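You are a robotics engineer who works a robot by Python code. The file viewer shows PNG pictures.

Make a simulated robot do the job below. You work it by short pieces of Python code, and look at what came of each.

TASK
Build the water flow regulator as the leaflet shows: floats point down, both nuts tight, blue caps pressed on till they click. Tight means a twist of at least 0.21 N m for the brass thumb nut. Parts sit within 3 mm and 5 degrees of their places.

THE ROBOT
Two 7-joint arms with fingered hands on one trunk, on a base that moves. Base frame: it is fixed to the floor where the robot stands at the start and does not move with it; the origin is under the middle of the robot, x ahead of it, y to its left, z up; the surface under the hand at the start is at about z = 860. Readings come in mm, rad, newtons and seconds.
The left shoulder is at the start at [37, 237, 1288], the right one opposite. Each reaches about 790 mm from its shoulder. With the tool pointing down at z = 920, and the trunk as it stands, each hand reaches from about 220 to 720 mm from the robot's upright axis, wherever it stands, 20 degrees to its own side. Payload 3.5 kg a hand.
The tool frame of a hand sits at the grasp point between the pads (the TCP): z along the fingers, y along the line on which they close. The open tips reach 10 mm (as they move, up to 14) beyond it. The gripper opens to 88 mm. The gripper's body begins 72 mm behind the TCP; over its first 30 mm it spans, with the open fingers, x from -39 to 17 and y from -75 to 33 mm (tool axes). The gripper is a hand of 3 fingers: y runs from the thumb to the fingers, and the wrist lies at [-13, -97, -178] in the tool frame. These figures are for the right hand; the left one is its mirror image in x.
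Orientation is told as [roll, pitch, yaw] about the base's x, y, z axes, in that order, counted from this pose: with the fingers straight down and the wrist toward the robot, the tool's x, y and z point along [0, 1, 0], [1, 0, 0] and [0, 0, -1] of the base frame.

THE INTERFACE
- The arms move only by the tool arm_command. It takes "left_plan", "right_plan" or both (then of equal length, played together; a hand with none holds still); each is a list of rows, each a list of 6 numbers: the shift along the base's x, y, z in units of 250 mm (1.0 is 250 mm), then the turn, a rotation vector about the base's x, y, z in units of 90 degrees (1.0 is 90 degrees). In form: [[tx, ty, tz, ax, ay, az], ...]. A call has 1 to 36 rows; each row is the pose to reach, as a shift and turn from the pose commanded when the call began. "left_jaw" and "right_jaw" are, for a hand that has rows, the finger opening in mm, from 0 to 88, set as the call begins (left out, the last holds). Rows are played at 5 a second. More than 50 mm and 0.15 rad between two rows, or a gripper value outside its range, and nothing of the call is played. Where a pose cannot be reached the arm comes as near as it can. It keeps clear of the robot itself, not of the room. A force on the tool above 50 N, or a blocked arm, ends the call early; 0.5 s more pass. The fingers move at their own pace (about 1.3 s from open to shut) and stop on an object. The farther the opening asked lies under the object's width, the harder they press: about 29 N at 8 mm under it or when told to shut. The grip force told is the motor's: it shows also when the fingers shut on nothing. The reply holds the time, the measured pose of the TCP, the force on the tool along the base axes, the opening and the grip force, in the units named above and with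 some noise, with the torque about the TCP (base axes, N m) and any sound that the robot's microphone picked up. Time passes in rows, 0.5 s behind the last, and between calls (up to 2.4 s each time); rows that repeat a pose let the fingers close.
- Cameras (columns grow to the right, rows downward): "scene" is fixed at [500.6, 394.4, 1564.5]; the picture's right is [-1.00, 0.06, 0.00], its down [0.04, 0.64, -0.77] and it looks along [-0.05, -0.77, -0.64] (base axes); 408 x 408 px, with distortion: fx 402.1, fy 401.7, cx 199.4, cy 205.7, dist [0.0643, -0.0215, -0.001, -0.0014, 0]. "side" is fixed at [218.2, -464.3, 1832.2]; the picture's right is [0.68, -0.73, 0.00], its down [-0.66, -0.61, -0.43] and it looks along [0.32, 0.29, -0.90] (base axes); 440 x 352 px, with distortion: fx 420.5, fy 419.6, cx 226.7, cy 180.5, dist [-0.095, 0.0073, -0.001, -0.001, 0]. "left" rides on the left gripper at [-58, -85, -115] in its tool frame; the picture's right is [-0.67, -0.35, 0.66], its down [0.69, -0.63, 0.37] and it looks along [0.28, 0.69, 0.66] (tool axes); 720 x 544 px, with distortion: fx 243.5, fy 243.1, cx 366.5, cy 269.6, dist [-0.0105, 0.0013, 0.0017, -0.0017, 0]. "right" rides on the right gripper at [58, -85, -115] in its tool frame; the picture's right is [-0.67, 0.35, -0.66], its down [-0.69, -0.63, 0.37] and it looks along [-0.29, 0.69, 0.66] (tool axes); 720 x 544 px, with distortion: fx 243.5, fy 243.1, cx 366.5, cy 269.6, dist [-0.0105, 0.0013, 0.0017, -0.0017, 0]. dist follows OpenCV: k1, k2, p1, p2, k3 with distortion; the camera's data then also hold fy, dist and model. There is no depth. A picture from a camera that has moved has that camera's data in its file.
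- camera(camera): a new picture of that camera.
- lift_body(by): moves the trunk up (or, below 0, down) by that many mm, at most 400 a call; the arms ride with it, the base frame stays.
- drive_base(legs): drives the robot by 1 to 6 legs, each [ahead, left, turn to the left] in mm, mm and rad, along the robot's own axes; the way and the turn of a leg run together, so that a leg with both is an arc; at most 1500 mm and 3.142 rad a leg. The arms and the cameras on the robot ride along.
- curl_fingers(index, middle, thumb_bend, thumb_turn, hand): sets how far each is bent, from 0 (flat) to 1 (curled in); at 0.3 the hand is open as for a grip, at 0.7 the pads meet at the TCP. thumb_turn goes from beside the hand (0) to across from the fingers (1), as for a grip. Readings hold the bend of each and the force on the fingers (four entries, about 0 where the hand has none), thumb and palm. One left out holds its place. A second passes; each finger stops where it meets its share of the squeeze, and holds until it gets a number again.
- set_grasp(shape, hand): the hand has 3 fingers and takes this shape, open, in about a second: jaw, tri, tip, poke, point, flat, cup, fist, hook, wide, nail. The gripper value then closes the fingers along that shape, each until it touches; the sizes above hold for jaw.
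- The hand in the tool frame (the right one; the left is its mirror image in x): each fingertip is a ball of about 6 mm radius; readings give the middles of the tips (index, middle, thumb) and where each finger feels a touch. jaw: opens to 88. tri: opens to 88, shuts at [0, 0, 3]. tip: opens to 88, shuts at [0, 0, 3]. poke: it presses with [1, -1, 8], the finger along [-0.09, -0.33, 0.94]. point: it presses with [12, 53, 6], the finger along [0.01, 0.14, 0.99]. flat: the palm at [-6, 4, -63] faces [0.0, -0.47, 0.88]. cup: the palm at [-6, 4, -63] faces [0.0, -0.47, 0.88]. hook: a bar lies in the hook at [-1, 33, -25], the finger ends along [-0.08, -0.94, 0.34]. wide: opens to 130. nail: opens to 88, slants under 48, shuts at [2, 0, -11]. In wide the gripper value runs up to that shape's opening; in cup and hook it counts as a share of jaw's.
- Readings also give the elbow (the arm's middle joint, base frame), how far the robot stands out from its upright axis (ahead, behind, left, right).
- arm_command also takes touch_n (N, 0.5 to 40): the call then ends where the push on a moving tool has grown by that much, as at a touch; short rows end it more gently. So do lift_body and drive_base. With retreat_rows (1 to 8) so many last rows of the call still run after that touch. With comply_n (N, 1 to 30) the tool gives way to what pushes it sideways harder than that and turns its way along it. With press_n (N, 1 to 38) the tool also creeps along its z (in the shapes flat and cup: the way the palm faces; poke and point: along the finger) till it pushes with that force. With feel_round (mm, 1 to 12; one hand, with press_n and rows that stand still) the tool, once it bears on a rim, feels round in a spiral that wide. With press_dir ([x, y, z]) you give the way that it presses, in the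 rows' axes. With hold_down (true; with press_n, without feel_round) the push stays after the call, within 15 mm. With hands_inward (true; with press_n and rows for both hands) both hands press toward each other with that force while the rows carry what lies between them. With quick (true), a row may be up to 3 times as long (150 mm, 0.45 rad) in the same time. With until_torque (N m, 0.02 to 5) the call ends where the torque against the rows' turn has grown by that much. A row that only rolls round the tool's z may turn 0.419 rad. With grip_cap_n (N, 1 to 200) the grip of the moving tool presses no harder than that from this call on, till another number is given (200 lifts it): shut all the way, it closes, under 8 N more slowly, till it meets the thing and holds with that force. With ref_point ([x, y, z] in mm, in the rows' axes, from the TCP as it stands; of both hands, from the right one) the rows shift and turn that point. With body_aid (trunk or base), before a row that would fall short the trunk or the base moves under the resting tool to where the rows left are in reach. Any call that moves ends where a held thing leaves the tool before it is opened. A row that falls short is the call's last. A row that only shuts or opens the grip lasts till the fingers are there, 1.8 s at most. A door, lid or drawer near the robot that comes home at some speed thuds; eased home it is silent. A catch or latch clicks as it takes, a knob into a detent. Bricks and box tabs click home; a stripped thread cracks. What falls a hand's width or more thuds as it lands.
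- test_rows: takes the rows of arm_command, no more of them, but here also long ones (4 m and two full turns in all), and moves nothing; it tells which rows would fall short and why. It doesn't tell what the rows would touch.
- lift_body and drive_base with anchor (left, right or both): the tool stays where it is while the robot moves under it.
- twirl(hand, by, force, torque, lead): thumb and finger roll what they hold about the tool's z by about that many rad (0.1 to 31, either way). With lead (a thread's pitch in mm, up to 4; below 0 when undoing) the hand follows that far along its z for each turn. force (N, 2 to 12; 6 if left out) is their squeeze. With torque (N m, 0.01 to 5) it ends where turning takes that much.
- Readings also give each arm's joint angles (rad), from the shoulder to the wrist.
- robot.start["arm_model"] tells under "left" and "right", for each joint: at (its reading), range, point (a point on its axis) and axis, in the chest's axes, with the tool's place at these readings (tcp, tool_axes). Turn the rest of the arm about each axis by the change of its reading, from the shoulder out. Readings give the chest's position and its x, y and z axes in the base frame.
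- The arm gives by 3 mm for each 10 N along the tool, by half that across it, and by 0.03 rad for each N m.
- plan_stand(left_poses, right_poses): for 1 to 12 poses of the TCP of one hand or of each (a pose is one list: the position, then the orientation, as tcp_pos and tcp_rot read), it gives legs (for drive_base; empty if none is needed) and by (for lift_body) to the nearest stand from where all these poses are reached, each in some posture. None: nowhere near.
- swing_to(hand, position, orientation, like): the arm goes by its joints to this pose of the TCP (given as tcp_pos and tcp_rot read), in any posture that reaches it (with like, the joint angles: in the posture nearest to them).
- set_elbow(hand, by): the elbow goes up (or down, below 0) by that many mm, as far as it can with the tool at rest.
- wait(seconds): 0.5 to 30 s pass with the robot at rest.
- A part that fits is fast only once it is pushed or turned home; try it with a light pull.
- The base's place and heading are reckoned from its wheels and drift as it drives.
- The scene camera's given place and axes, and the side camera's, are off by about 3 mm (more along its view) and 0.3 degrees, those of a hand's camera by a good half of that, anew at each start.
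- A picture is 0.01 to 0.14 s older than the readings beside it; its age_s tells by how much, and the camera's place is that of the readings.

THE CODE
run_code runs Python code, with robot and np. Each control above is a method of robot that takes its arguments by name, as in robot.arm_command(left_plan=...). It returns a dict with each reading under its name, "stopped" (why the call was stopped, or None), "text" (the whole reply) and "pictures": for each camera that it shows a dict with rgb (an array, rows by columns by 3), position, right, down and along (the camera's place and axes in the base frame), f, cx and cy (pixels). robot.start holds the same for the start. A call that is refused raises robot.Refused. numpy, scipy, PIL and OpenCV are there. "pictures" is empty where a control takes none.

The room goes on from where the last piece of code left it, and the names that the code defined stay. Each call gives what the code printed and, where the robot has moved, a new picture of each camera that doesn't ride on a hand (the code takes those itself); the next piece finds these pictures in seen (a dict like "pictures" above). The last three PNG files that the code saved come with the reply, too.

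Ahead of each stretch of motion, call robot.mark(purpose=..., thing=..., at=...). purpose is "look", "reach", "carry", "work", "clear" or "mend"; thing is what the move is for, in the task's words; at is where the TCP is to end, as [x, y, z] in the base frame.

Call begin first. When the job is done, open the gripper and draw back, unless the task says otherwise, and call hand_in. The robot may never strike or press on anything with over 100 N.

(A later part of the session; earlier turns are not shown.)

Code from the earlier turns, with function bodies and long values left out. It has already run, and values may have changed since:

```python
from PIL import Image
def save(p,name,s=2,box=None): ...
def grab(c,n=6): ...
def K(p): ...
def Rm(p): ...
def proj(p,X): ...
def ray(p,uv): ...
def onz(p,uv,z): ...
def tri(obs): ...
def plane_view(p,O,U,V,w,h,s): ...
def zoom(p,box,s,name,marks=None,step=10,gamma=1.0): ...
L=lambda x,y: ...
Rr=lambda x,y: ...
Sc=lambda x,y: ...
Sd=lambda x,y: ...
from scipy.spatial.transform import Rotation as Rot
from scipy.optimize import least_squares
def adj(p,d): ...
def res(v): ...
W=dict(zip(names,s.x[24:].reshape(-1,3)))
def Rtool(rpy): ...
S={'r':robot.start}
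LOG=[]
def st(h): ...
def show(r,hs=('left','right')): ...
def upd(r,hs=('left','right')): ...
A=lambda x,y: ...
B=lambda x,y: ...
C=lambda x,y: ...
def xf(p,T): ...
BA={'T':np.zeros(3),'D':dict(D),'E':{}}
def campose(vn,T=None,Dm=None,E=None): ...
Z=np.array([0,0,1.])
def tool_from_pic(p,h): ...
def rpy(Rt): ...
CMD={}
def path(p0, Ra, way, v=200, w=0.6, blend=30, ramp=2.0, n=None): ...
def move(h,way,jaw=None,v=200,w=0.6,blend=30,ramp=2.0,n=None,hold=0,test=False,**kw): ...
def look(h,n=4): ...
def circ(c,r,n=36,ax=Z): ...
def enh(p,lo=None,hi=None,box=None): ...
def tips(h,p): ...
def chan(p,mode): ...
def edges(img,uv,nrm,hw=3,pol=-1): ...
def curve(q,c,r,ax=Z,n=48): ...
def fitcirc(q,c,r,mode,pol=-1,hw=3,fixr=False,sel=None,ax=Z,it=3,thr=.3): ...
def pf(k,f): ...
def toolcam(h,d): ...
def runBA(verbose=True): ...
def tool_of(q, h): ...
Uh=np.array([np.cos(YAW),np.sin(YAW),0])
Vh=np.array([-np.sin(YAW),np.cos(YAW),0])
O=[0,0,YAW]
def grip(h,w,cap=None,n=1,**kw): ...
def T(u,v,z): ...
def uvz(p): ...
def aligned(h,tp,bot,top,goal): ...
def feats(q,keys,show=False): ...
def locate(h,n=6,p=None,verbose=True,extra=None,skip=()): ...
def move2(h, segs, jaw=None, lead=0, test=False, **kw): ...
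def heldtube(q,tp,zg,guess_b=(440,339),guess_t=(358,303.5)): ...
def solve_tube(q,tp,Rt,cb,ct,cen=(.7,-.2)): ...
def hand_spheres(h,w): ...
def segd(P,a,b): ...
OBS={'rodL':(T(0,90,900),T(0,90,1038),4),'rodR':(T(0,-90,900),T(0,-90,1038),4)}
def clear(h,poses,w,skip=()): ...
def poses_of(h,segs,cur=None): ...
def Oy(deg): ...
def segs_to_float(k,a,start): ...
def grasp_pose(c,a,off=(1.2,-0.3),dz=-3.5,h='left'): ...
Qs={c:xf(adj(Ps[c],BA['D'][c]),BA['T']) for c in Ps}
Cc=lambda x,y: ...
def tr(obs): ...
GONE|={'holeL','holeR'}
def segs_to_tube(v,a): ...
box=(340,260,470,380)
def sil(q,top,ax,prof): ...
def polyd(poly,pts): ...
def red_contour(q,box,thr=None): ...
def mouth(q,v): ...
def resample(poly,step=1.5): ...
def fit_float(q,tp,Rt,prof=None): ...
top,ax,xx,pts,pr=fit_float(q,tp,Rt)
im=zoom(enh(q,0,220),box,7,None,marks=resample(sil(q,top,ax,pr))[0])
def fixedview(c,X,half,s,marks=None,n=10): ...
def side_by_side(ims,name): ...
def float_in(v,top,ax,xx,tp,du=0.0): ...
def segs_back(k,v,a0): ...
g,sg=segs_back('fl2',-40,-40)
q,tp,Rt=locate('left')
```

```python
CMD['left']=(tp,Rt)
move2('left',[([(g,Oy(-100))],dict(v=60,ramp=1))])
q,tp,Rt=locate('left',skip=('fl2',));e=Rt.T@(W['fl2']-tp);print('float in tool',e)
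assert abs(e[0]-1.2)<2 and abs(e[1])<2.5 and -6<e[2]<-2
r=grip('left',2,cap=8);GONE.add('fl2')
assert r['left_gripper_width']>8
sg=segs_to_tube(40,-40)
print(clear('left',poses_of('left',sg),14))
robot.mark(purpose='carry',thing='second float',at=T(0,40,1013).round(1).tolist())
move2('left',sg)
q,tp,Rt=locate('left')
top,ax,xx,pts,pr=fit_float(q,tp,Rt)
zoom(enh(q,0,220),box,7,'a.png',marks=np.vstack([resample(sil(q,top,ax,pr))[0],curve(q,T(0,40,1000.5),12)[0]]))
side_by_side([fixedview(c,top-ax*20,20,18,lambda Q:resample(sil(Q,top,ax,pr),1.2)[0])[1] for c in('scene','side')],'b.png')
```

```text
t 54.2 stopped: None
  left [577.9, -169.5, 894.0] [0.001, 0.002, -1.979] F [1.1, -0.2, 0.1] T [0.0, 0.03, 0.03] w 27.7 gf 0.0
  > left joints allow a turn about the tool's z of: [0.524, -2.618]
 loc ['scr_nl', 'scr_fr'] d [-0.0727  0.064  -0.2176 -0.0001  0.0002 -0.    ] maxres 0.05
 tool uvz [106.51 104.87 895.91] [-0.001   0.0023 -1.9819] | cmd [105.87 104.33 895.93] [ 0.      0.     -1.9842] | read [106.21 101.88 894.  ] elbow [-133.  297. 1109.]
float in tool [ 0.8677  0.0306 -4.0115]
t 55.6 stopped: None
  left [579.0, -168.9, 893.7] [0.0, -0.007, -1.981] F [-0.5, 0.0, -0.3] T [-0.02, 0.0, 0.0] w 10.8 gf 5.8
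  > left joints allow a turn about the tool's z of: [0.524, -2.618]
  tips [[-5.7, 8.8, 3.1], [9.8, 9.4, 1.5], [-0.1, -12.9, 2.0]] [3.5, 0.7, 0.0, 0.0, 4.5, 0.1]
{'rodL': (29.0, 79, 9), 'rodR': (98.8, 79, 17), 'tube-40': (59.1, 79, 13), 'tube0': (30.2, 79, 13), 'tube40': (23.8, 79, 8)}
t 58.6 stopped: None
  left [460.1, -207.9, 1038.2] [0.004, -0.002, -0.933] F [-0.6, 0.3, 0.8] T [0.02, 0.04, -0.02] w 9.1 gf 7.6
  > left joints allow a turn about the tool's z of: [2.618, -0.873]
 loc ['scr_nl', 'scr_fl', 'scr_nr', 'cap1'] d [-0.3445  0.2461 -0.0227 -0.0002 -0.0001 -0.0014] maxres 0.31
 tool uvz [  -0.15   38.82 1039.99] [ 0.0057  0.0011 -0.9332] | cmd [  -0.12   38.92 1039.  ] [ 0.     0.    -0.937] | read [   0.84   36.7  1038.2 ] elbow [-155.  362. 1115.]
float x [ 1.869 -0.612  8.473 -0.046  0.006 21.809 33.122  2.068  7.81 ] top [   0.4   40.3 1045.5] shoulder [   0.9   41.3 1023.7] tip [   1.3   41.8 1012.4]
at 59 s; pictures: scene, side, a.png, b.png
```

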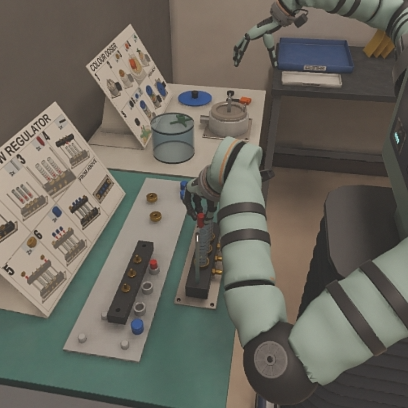

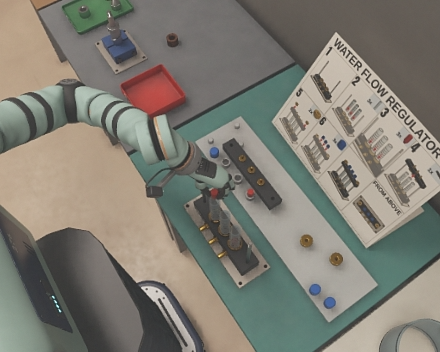

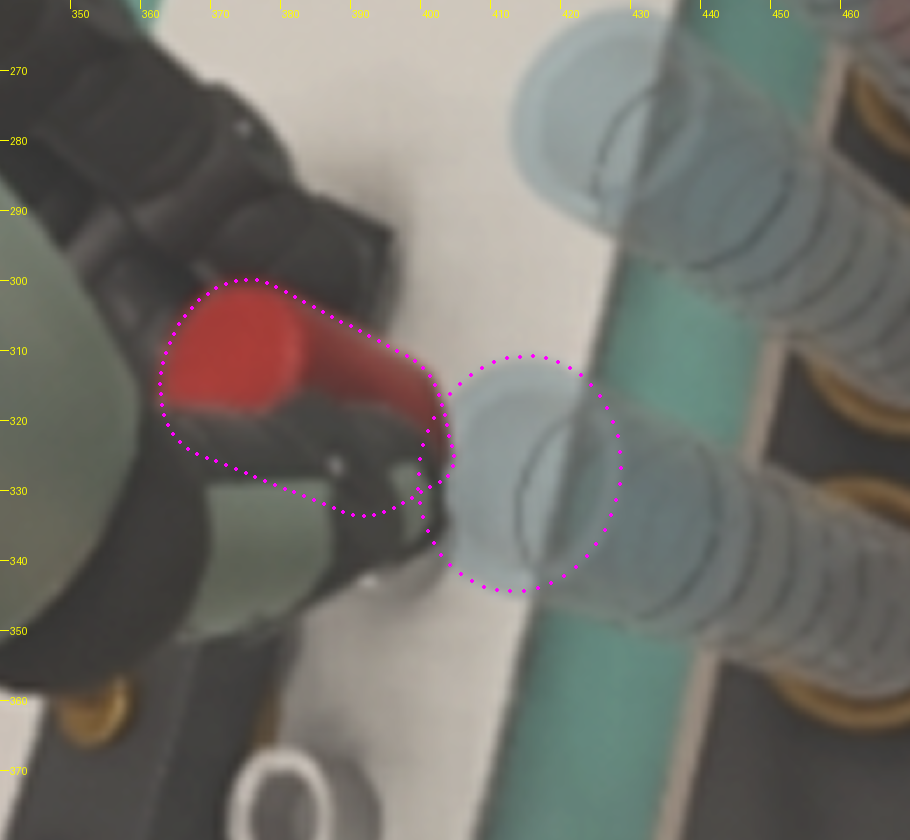

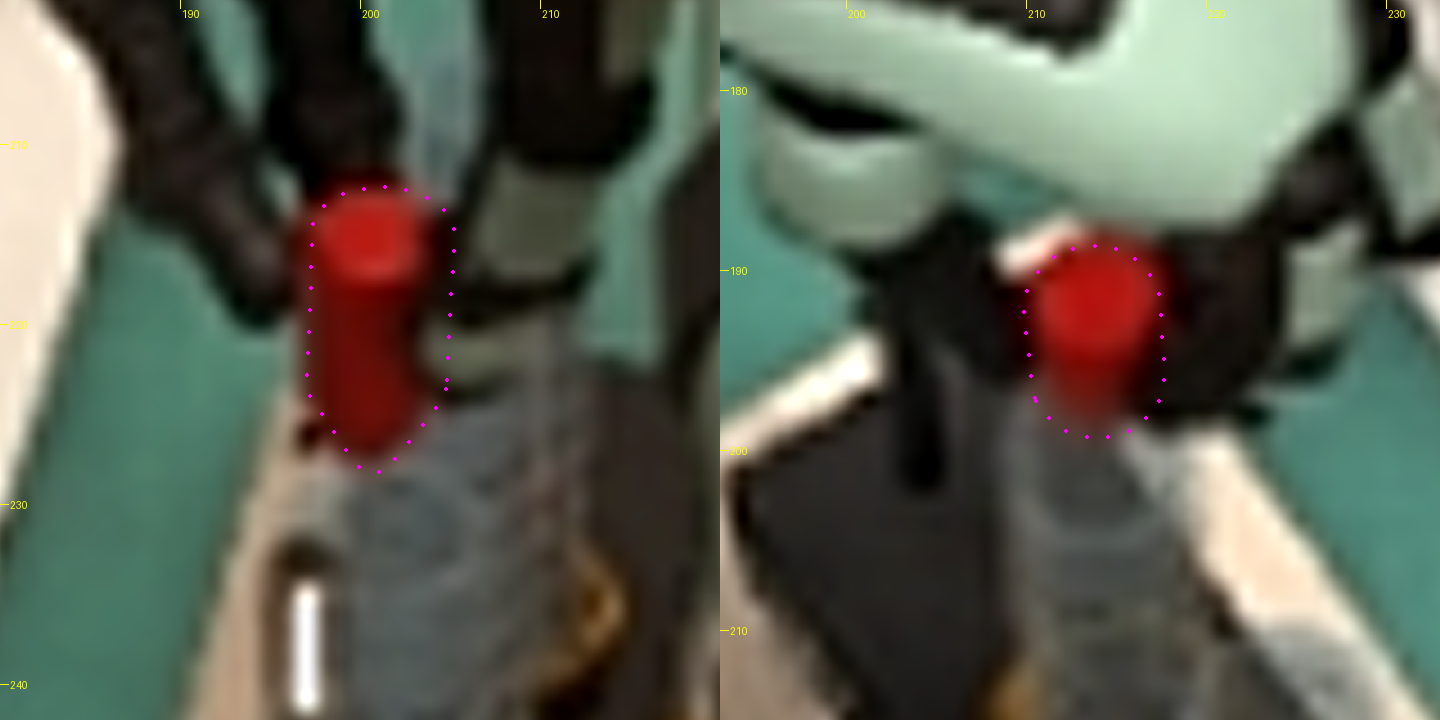

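```python
r=float_in(40,top,ax,xx,tp,du=.5)
q,tp,Rt=locate('left')
zoom(enh(q,0,220),box,7,'a.png')
```

```text
[  -1.2112   38.0509 1032.1066] [  -1.2112   38.0509 1012.0077] [-0.0411 -0.0061 -0.9369]
t 60.1 stopped: None
  left [459.5, -208.2, 1010.0] [-0.038, -0.004, -0.931] F [0.2, -0.4, -0.3] T [0.0, -0.01, -0.01] w 9.2 gf 7.9
  > left joints allow a turn about the tool's z of: [4.887, -1.047]
 loc ['scr_nl', 'scr_fl', 'scr_nr', 'cap1'] d [-0.3308 -0.3193 -1.4361 -0.0004 -0.0002 -0.0009] maxres 0.23
 tool uvz [  -1.1    37.55 1012.45] [-0.037  -0.0027 -0.9338] | cmd [  -1.21   38.05 1012.01] [-0.0411 -0.0061 -0.9369] | read [   0.33   36.26 1010.  ] elbow [-171.  364. 1097.]
at 60 s; pictures: scene, side, a.png
```

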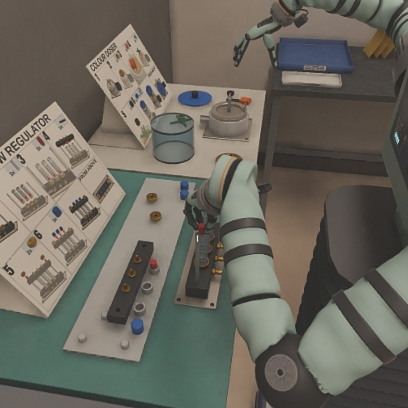

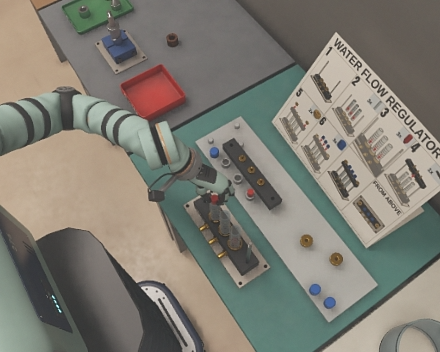

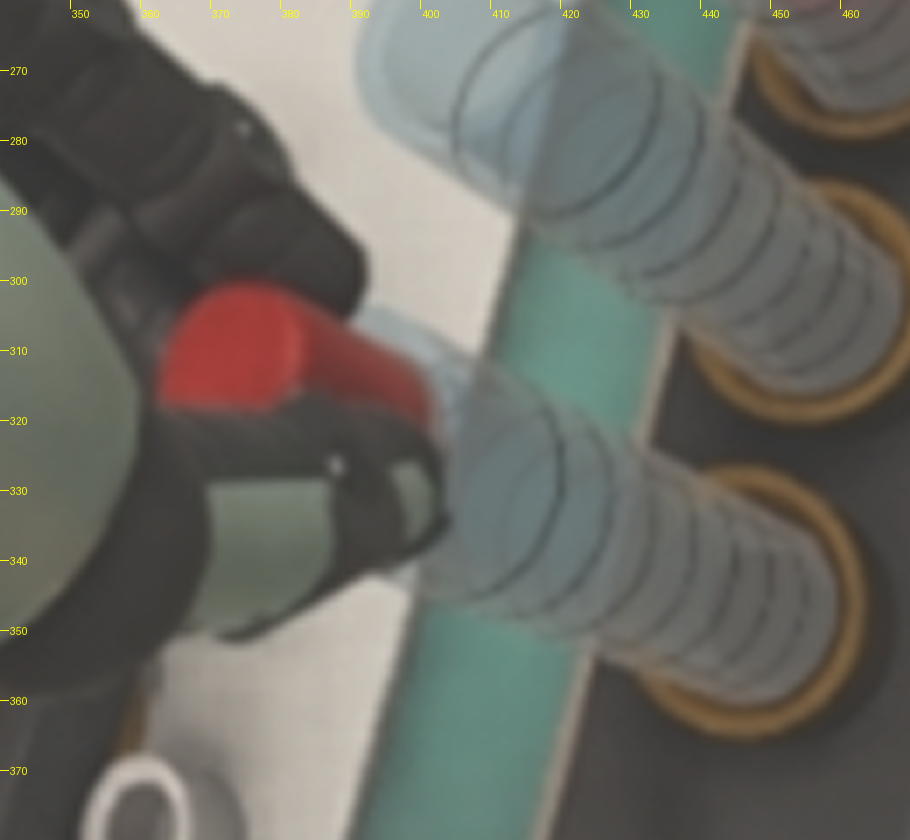

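```python
CMD['left']=(tp,Rt)
p0=tp;g=grasp_pose(W['fl3'],-100,off=(1.4,-.6),dz=-3.5)
sg=[([(p0+30*Z,Oy(-40)),(T(45,40,1052),Oy(-55)),(T(103,48,1025),Oy(-92)),(g+85*Z,Oy(-100)),(g+20*Z,Oy(-100))],dict(v=200,w=.65,blend=30,ramp=2))]
print(clear('left',poses_of('left',sg),28))
robot.mark(purpose='reach',thing='third float',at=g.round(1).tolist())
move2('left',sg,jaw=28,lead=2)
q,tp,Rt=locate('left')
zoom(q,(200,0,720,544),2.2,'b.png',step=50,marks=proj(q,np.array([W[k] for k in W if k[:2] in('fl','ca','ho','sc')])))
QF3=q
```

```text
{'rodL': (23.5, 0, 11), 'rodR': (90.7, 0, 17), 'tube-40': (44.5, 0, 13), 'tube0': (9.9, 0, 13), 'tube40': (6.3, 0, 8)}
t 64.6 stopped: None
  left [566.5, -221.7, 916.5] [-0.004, -0.011, -1.985] F [0.3, -0.6, 0.6] T [0.0, -0.01, 0.01] w 26.6 gf 0.0
  > left joints allow a turn about the tool's z of: [0.349, -2.618]
 loc ['scr_nl', 'scr_fl', 'scr_fr', 'fl3'] d [-0.0032  0.5417 -0.6427  0.0004  0.0001 -0.    ] maxres 0.22
 tool uvz [108.03  50.47 918.  ] [-0.0046 -0.0076 -1.9844] | cmd [105.95  49.28 915.85] [ 0.      0.     -1.9842] | read [107.49  48.47 916.5 ] elbow [-121.  269. 1120.]
at 65 s; pictures: scene, side, b.png
```

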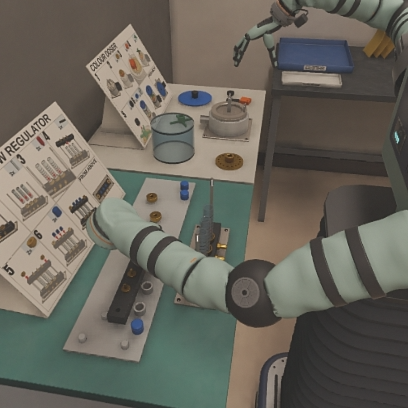

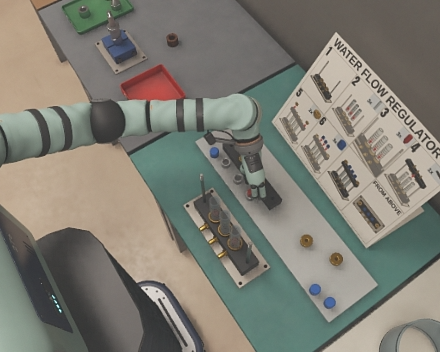

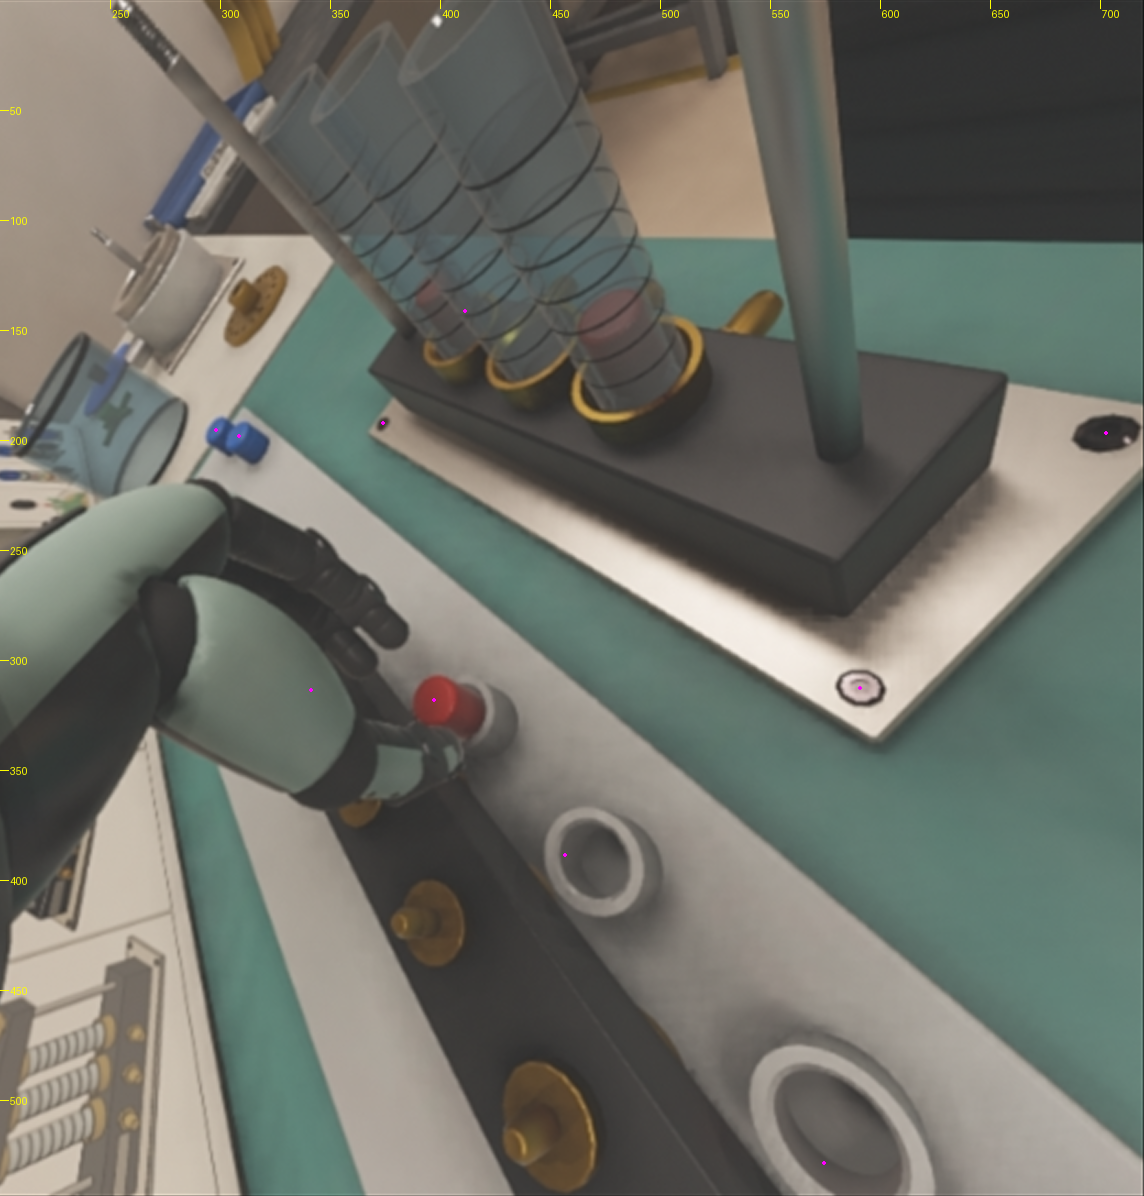

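```python
def blendcmd(h,tp,Rt,k=.5):
    p,R_=CMD[h];rv=Rot.from_matrix(Rt@R_.T).as_rotvec()
    CMD[h]=(p+k*(tp-p),Rot.from_rotvec(rv*k).as_matrix()@R_)
blendcmd('left',tp,Rt,.5)
move2('left',[([(g,Oy(-100))],dict(v=60,ramp=1))])
q,tp,Rt=locate('left',skip=('fl3',));e=Rt.T@(W['fl3']-tp);print('float in tool',e)
assert abs(e[0]-1.2)<2 and abs(e[1])<2.5 and -6<e[2]<-2
r=grip('left',2,cap=8);GONE.add('fl3')
assert r['left_gripper_width']>8
sg=segs_to_tube(0,-50)
print(clear('left',poses_of('left',sg),14))
robot.mark(purpose='carry',thing='third float',at=T(0,0,1013).round(1).tolist())
move2('left',sg)
q,tp,Rt=locate('left')
top,ax,xx,pts,pr=fit_float(q,tp,Rt)
zoom(enh(q,0,220),box,7,'a.png',marks=np.vstack([resample(sil(q,top,ax,pr))[0],curve(q,T(0,0,1000.5),12)[0]]))
side_by_side([fixedview(c,top-ax*20,20,18,lambda Q:resample(sil(Q,top,ax,pr),1.2)[0])[1] for c in('scene','side')],'b.png')
```

```text
t 65.6 stopped: None
  left [565.2, -222.6, 895.0] [0.001, -0.006, -1.982] F [-0.9, -0.5, -0.1] T [0.05, 0.01, 0.02] w 26.6 gf 0.0
  > left joints allow a turn about the tool's z of: [0.349, -2.443]
 loc ['scr_fl', 'scr_fr'] d [ 0.6056  1.7696 -1.2813  0.0004 -0.0004 -0.0003] maxres 0.05
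 tool uvz [105.88  49.81 896.14] [ 0.001  -0.0045 -1.9843] | cmd [105.95  49.28 895.85] [ 0.      0.     -1.9842] | read [106.44  47.28 895.  ] elbow [-125.  266. 1116.]
float in tool [ 1.5589 -0.0816 -3.2124]
t 66.9 stopped: None
  left [565.7, -221.9, 894.9] [0.003, -0.004, -1.982] F [0.1, -0.1, 0.0] T [0.0, 0.02, 0.03] w 7.4 gf 5.6
  > left joints allow a turn about the tool's z of: [0.349, -2.443]
  tips [[-5.5, 11.6, 3.1], [9.5, 9.6, 3.6], [0.3, -11.2, 2.3]] [3.6, 2.6, 0.1, 0.0, 6.4, 0.0]
Traceback (most recent call last):
  File "code43", line 10, in <module>
    assert r['left_gripper_width']>8
           ^^^^^^^^^^^^^^^^^^^^^^^^^
AssertionError
at 67 s; pictures: scene, side
```

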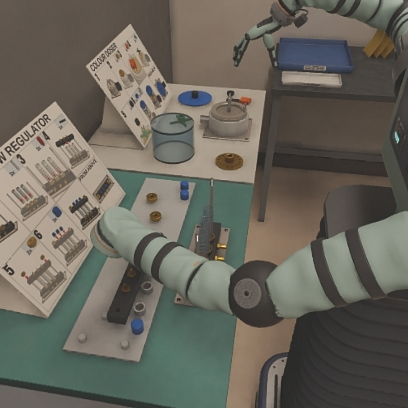

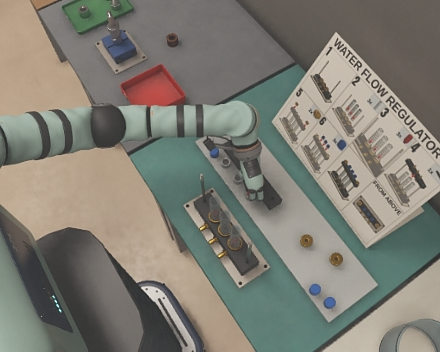

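```python
q,tp,Rt=locate('left')
top,ax,xx,pts,pr=fit_float(q,tp,Rt)
zoom(enh(q,0,220),box,7,'a.png')
```

```text
loc ['scr_fr'] d [ 0.4286  1.015   0.2746  0.001  -0.0005 -0.0001] maxres 0.10
 tool uvz [105.74  48.84 895.55] [ 0.0014 -0.0036 -1.9836] | cmd [105.95  49.28 895.85] [ 0.      0.     -1.9842] | read [106.76  48.08 894.9 ] elbow [-125.  266. 1116.]
float x [ 0.964 -0.402  8.536 -0.03   0.106 24.    33.5    3.     7.871] top [106.4  48.2 901. ] shoulder [107.5  50.5 877.2] tip [108.   51.4 867.7]
at 67 s; pictures: a.png
```

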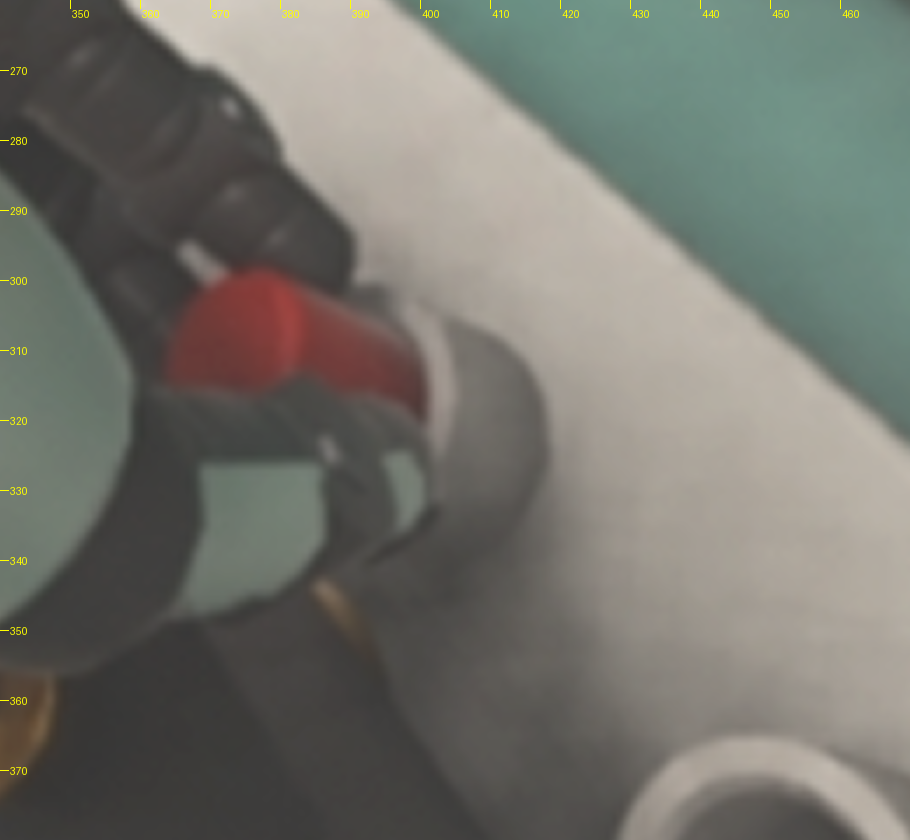

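```python
sg=segs_to_tube(0,-50)
print(clear('left',poses_of('left',sg),14))
robot.mark(purpose='carry',thing='third float',at=T(0,0,1013).round(1).tolist())
move2('left',sg)
q,tp,Rt=locate('left');print(S['r']['left_fingertips'],S['r']['left_finger forces'])
top,ax,xx,pts,pr=fit_float(q,tp,Rt)
zoom(enh(q,0,220),box,7,'a.png',marks=np.vstack([resample(sil(q,top,ax,pr))[0],curve(q,T(0,0,1000.5),12)[0]]))
side_by_side([fixedview(c,top-ax*20,20,18,lambda Q:resample(sil(Q,top,ax,pr),1.2)[0])[1] for c in('scene','side')],'b.png')
```

```text
{'rodL': (54.4, 2, 1), 'rodR': (58.9, 79, 17), 'tube-40': (29.5, 79, 13), 'tube0': (23.8, 79, 8), 'tube40': (32.8, 79, 8)}
t 69.7 stopped: None
  left [449.3, -247.2, 1036.5] [0.002, 0.002, -1.113] F [-1.2, 0.4, 0.3] T [0.01, -0.01, 0.01] w 9.1 gf 8.5
  > left joints allow a turn about the tool's z of: [2.443, -1.047]
 loc ['scr_nl', 'scr_nr'] d [-0.2844  1.0639 -1.1311  0.0006 -0.0006 -0.002 ] maxres 0.16
 tool uvz [  -1.47   -2.38 1036.57] [ 0.0026  0.0003 -1.1146] | cmd [  -0.3    -1.04 1039.  ] [ 0.      0.     -1.1116] | read [  -0.35   -4.04 1036.5 ] elbow [-137.  340. 1121.]
[[-5.5, 11.6, 3.1], [8.7, 9.2, 3.5], [1.2, -10.6, 1.0]] [4.2, 4.1, 0.1, 0.1, 7.1, 0.0]
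float x [ 0.842  0.1    9.036 -0.018  0.059 21.967 32.089  2.301  7.701] top [  -0.6   -2.4 1042.6] shoulder [  -1.    -1.2 1020.7] tip [  -1.3   -0.6 1010.6]
at 70 s; pictures: scene, side, a.png, b.png
```

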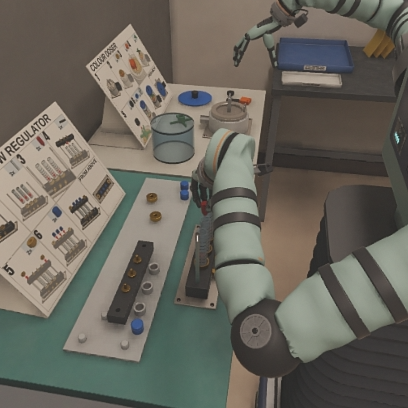

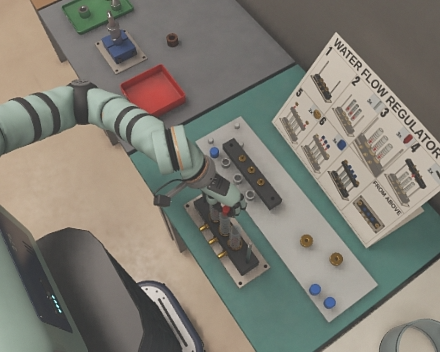

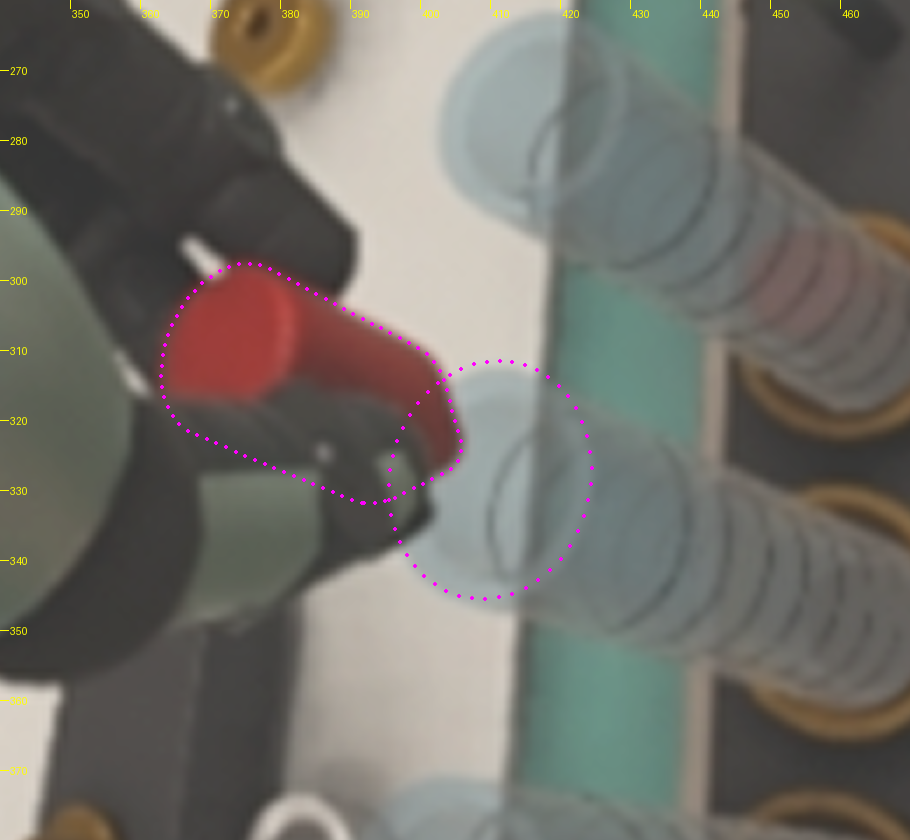

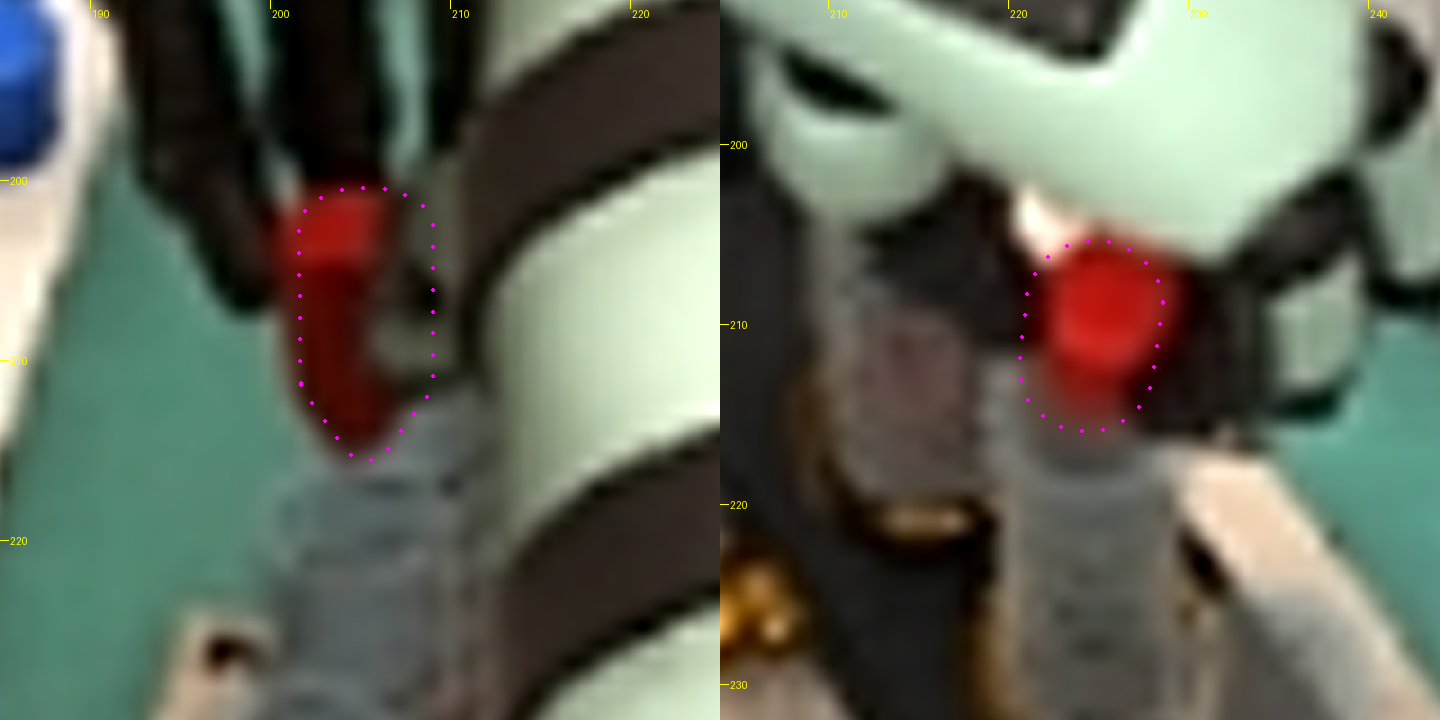

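```python
r=float_in(0.6,top,ax,xx,tp,du=.9)
q,tp,Rt=locate('left')
zoom(enh(q,0,220),box,7,'a.png')
Qsc=xf(adj(grab('scene',6),BA['D']['scene']),BA['T']);Qsd=xf(adj(grab('side',6),BA['D']['side']),BA['T'])
```

```text
[  -0.4415    1.2574 1032.0133] [  -0.4415    1.2574 1015.4298] [-0.0162 -0.047  -1.1112]
t 71.3 stopped: None
  left [449.9, -242.9, 1012.7] [-0.014, -0.052, -1.106] F [-0.4, -0.7, -1.0] T [-0.03, -0.01, -0.02] w 9.1 gf 8.5
  > left joints allow a turn about the tool's z of: [4.712, -1.396]
 loc ['scr_nl', 'scr_nr'] d [-1.0569  1.48   -1.2692  0.0006 -0.0002 -0.0025] maxres 0.15
 tool uvz [  -1.16    0.47 1013.84] [-0.012  -0.0493 -1.1078] | cmd [  -0.44    1.26 1015.43] [-0.0162 -0.047  -1.1112] | read [  -0.78    0.28 1012.7 ] elbow [-156.  349. 1103.]
at 71 s; pictures: scene, side, a.png
```

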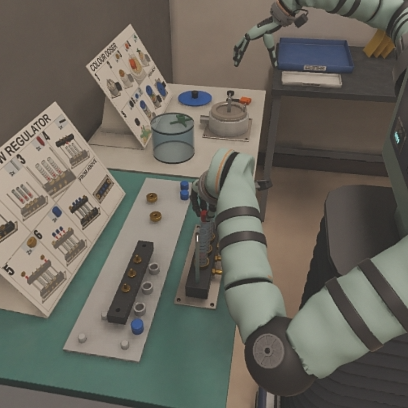

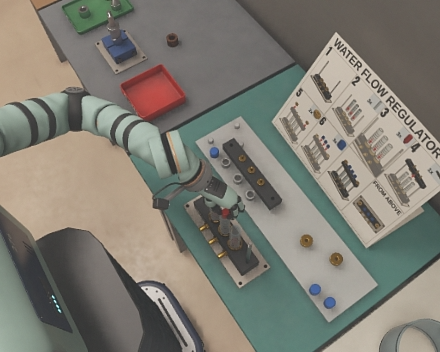

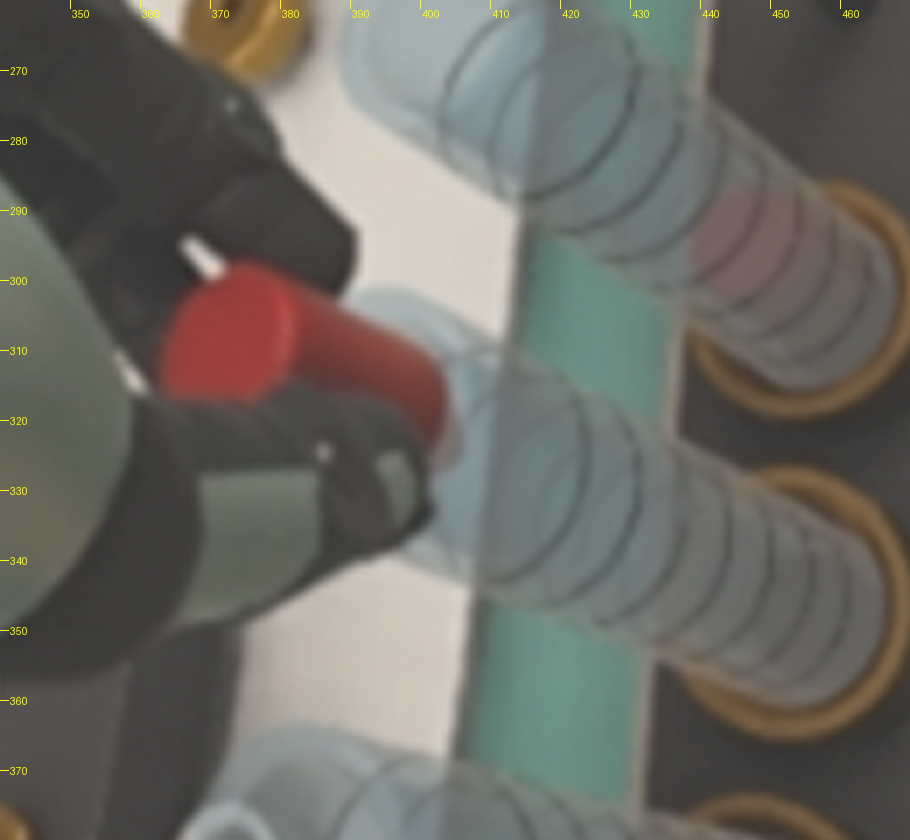

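```python
AM=robot.start['arm_model']
def fk(h,qj,r=None):
    r=r or S['r'];m=AM[h];R_=np.eye(3);t=np.zeros(3);pts=[];axs=[]
    for i in range(7):
        p=R_@np.array(m['point'][i])+t;a=R_@np.array(m['axis'][i]);pts.append(p);axs.append(a)
        dR=Rot.from_rotvec(a/np.linalg.norm(a)*(qj[i]-m['at'][i])).as_matrix();R_=dR@R_;t=dR@(t-p)+p
    tcp=R_@np.array(m['tcp'])+t;Rt=R_@np.array(m['tool_axes']).T
    Cp=np.array(r['chest position']);Ca=np.array(r['chest axes']).T
    return np.array(pts)@Ca.T+Cp,np.array(axs)@Ca.T,Ca@tcp+Cp,Ca@Rt
def sph_marks(Q,sp):
    return proj(Q,np.vstack([circ(c,r,40,ax=(c-Q['position'])/np.linalg.norm(c-Q['position'])) for c,r in sp]))
def arm_spheres(h,r):
    pts,axs,tcp,Rt=fk(h,r[h+'_joint angles'],r);s=hand_spheres(h,20)[[1,3,4,5]]
    return [(tcp+Rt@x[:3],x[3]) for x in s]+[(pts[4],45),((pts[4]+pts[5])/2,42),(pts[3],55)]
r=S['r'];pts,axs,tcp,Rt_=fk('left',r['left_joint angles']);print(tcp,r['left_tcp_pos'],pts[3],r['left_elbow'])
r40=[x for x in LOG if x['time']==40.0][0]
a1=zoom(Qsd,(60,70,260,240),4,None,marks=sph_marks(Qsd,arm_spheres('left',r)))
a2=zoom(Qs['side'],(60,40,260,210),4,None,marks=sph_marks(Qs['side'],arm_spheres('left',r40)))
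side_by_side([a1,a2],'a.png')
a1=zoom(Qsc,(150,130,350,400),4,None,marks=sph_marks(Qsc,arm_spheres('left',r)))
a2=zoom(Qs['scene'],(90,200,290,400),4,None,marks=sph_marks(Qs['scene'],arm_spheres('left',r40)))
side_by_side([a1,a2],'b.png')
```

```text
[ 448.8764 -241.509  1014.6087] [449.9, -242.9, 1012.7] [ 380.5074  132.328  1101.9212] [381.7, 132.2, 1102.8]
at 71 s; pictures: a.png, b.png
```

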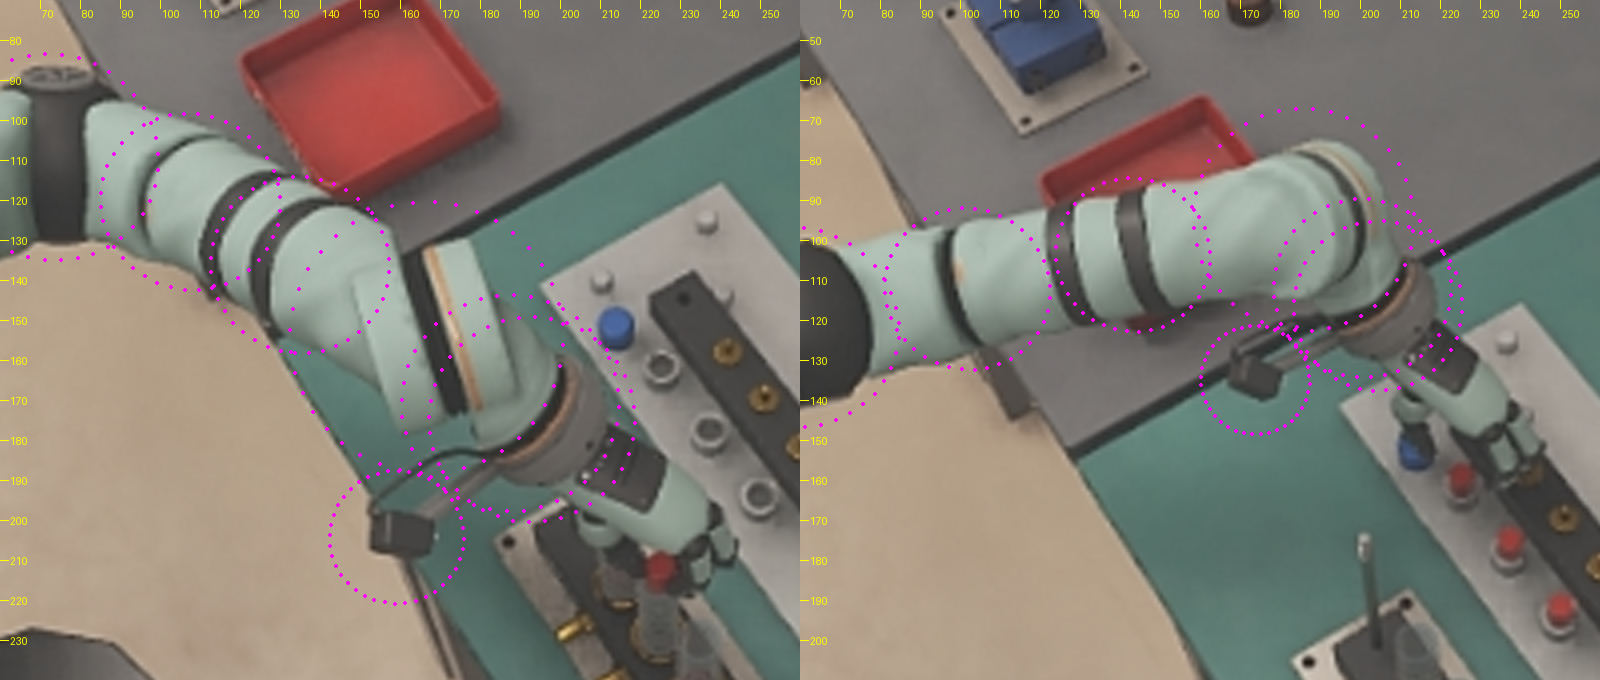

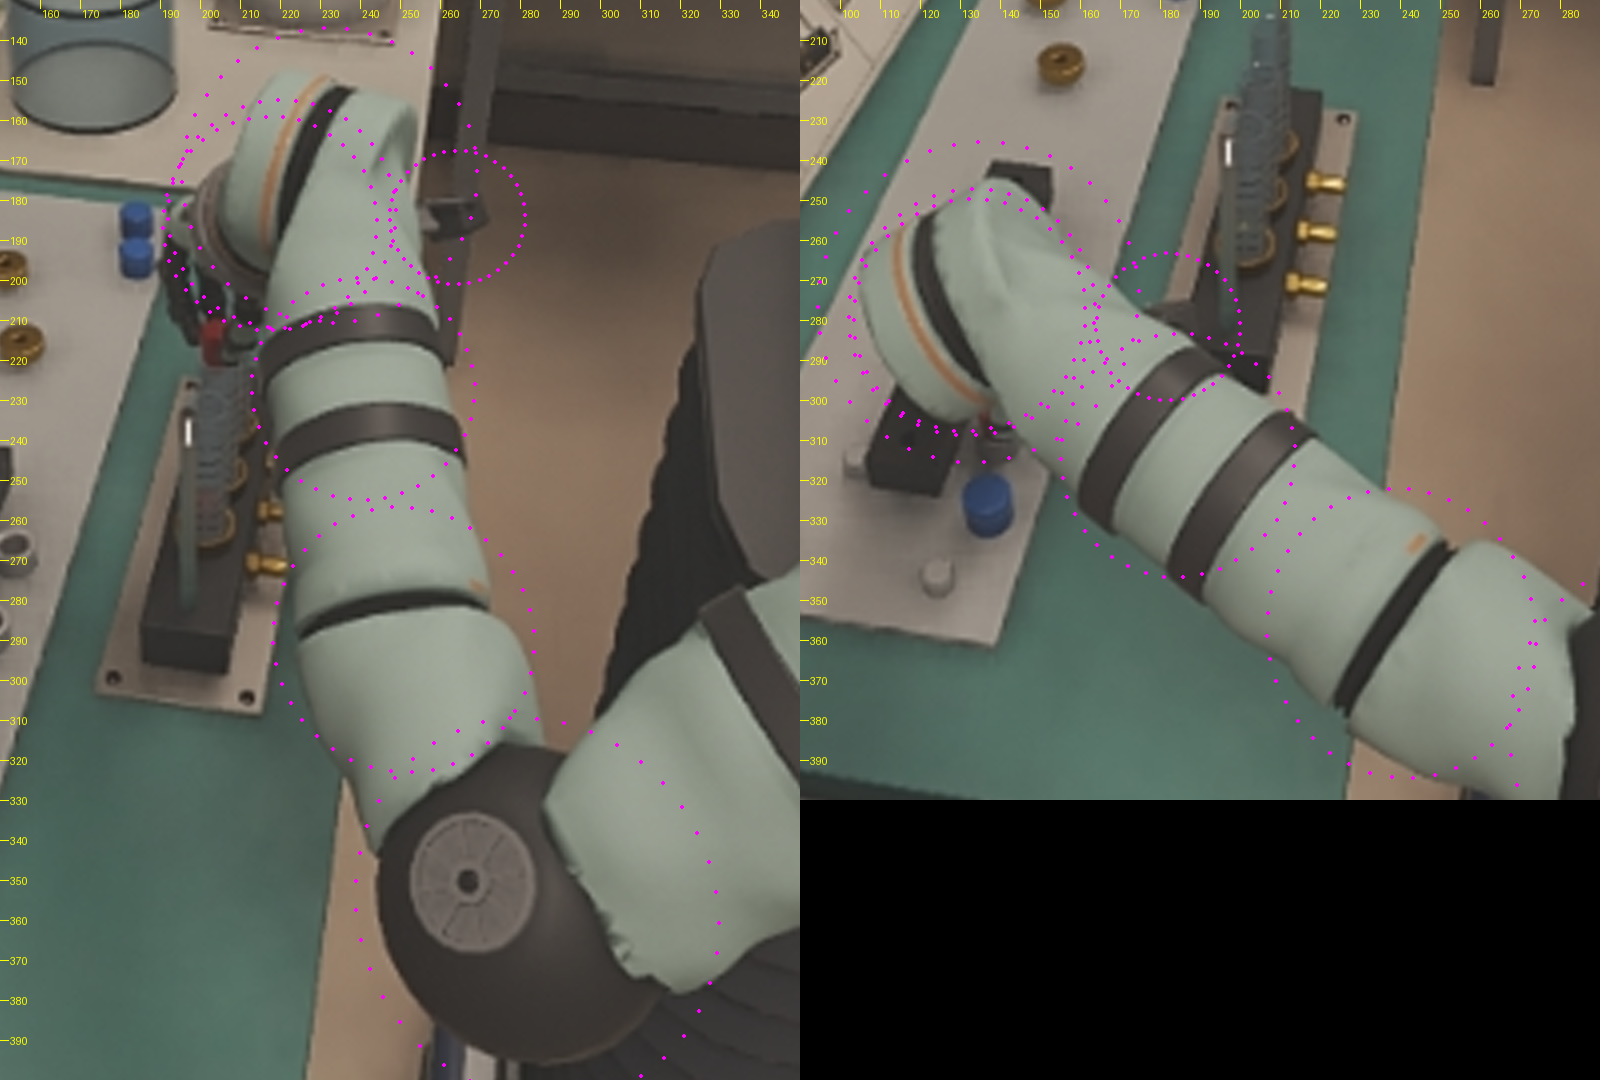

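```python
def hand_spheres(h,w):
    t=w/2+6
    s=[(-58,-85,-115,14),(-61,-92,-122,19),(-30,-72,-122,14),(12,-52,-118,38),(12,-64,-134,41),(13,-97,-178,50),(8,-25,-88,32),(3,5,-75,26),
       (0,-t,2,8),(0,-t-6,-10,10),(0,-t-12,-22,12),(0,-max(40,t+14),-42,17),(3,-40,-68,21),
       (-5,t,3,7),(9,t,3,7),(-5,t+8,-12,8),(9,t+8,-12,8),(-7,t+14,-30,9),(11,t+14,-30,9),(2,t+10,-52,20)]
    s=np.array(s,float)
    if h=='right': s[:,0]*=-1
    return s
def Otilt(deg,pitch,roll=0): return rpy(Rot.from_rotvec(Z*np.radians(deg)).as_matrix()@Rot.from_rotvec(Vh*np.radians(pitch)).as_matrix()@Rot.from_rotvec(Uh*np.radians(roll)).as_matrix()@Rtool(O))
Ob=Otilt(-0.3,8);print('wrist',uvz(T(142,95,893)+Rtool(Ob)@[13,-97,-178]))
f=fitcirc(QF3,onz(QF3,(473,392),885),11.3,'gray',pol=-1,hw=4);print('holder',uvz(f['c']),f['r'])
for z in (883,885,887):
    f=fitcirc(QF3,onz(QF3,(470,391),z),11.3,'gray',pol=-1,hw=4);print('holder',uvz(f['c']),f['r'])
blendcmd('left',tp,Rt,.7)
p0=CMD['left'][0]
gb=T(141.9,94.6,893.5)
sg=[([(p0+32*Z,Oy(-50)),(T(55,20,1058),Otilt(-35,2)),(T(135,88,1035),Otilt(-6,7)),(gb+100*Z,Ob),(gb+42*Z,Ob)],dict(v=200,w=.6,blend=30,ramp=2))]
print(clear('left',poses_of('left',sg),47),clear('left',[(gb,Rtool(Ob))],47))
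move2('left',sg,test=True)
```

```text
wrist [  70.7859  108.3731 1082.7675]
holder [107.4855 104.8398 885.    ] 11.965962660342756
holder [108.0111 104.3067 883.    ] 12.130774004226907
holder [107.4821 104.8439 885.    ] 11.967159373733606
holder [106.951  105.3783 887.    ] 11.804033059181657
{'rodL': (43.7, 0, 11), 'rodR': (46.2, 0, 17), 'tube-40': (9.6, 0, 13), 'tube0': (15.2, 0, 8), 'tube40': (11.6, 0, 8)} {'rodL': (31.8, 0, 5), 'rodR': (118.2, 0, 1), 'tube-40': (73.5, 0, 1), 'tube0': (50.5, 0, 1), 'tube40': (43.4, 0, 1)}
12 every row is in reach
left fingertips at the last pose, as now bent (base frame): [[620.0, -193.0, 929.0], [622.0, -179.0, 928.0], [600.0, -183.0, 933.0]]
at 71 s; pictures: scene, side
```

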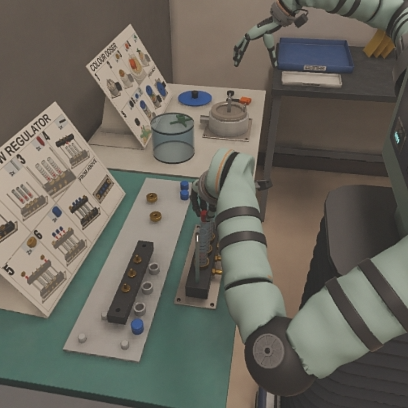

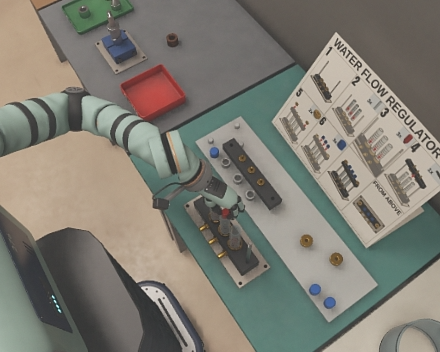

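```python
robot.mark(purpose='reach',thing='top bar',at=gb.round(1).tolist())
move2('left',sg,jaw=48,lead=2)
GONE-= {'holeR','holeL'}
q,tp,Rt=locate('left',skip=('holeR','holeL'));QB0=q
def arm_clear(h):
    pts,axs,tcp,Rt_=fk(h,S['r'][h+'_joint angles']);out={}
    P=np.vstack([np.linspace(pts[4],pts[5],20),pts[5]]);rad=np.r_[np.full(20,39),50]
    for k,(a,b,r_) in OBS.items(): out[k]=round(float((segd(P,a,b)-r_-rad).min()),1)
    return out
print(arm_clear('left'))
zoom(q,(200,100,720,544),2.6,'b.png',step=50,marks=proj(q,np.array([W[k] for k in W if k[:2] in('ca','ho','sc')])))
```

```text
t 75.7 stopped: None
  left [609.2, -185.6, 933.7] [-0.001, 0.139, -0.247] F [-0.3, 0.2, -0.3] T [-0.01, -0.02, 0.03] w 46.3 gf 0.0
  > left joints allow a turn about the tool's z of: [1.571, -1.396]
  > heard: thud
 loc ['scr_fl', 'cap1'] d [-0.8022 -0.3347  0.1645 -0.0004  0.0004 -0.0005] maxres 0.06
 tool uvz [140.58  94.21 935.44] [-0.0024  0.1405 -0.2458] | cmd [141.9  94.6 935.5] [-0.      0.1396 -0.2441] | read [140.43  93.64 933.7 ] elbow [-128.  317. 1118.]
{'rodL': 57.1, 'rodR': 173.5, 'tube-40': 146.4, 'tube0': 120.0, 'tube40': 99.3}
at 76 s; pictures: scene, side, b.png
```

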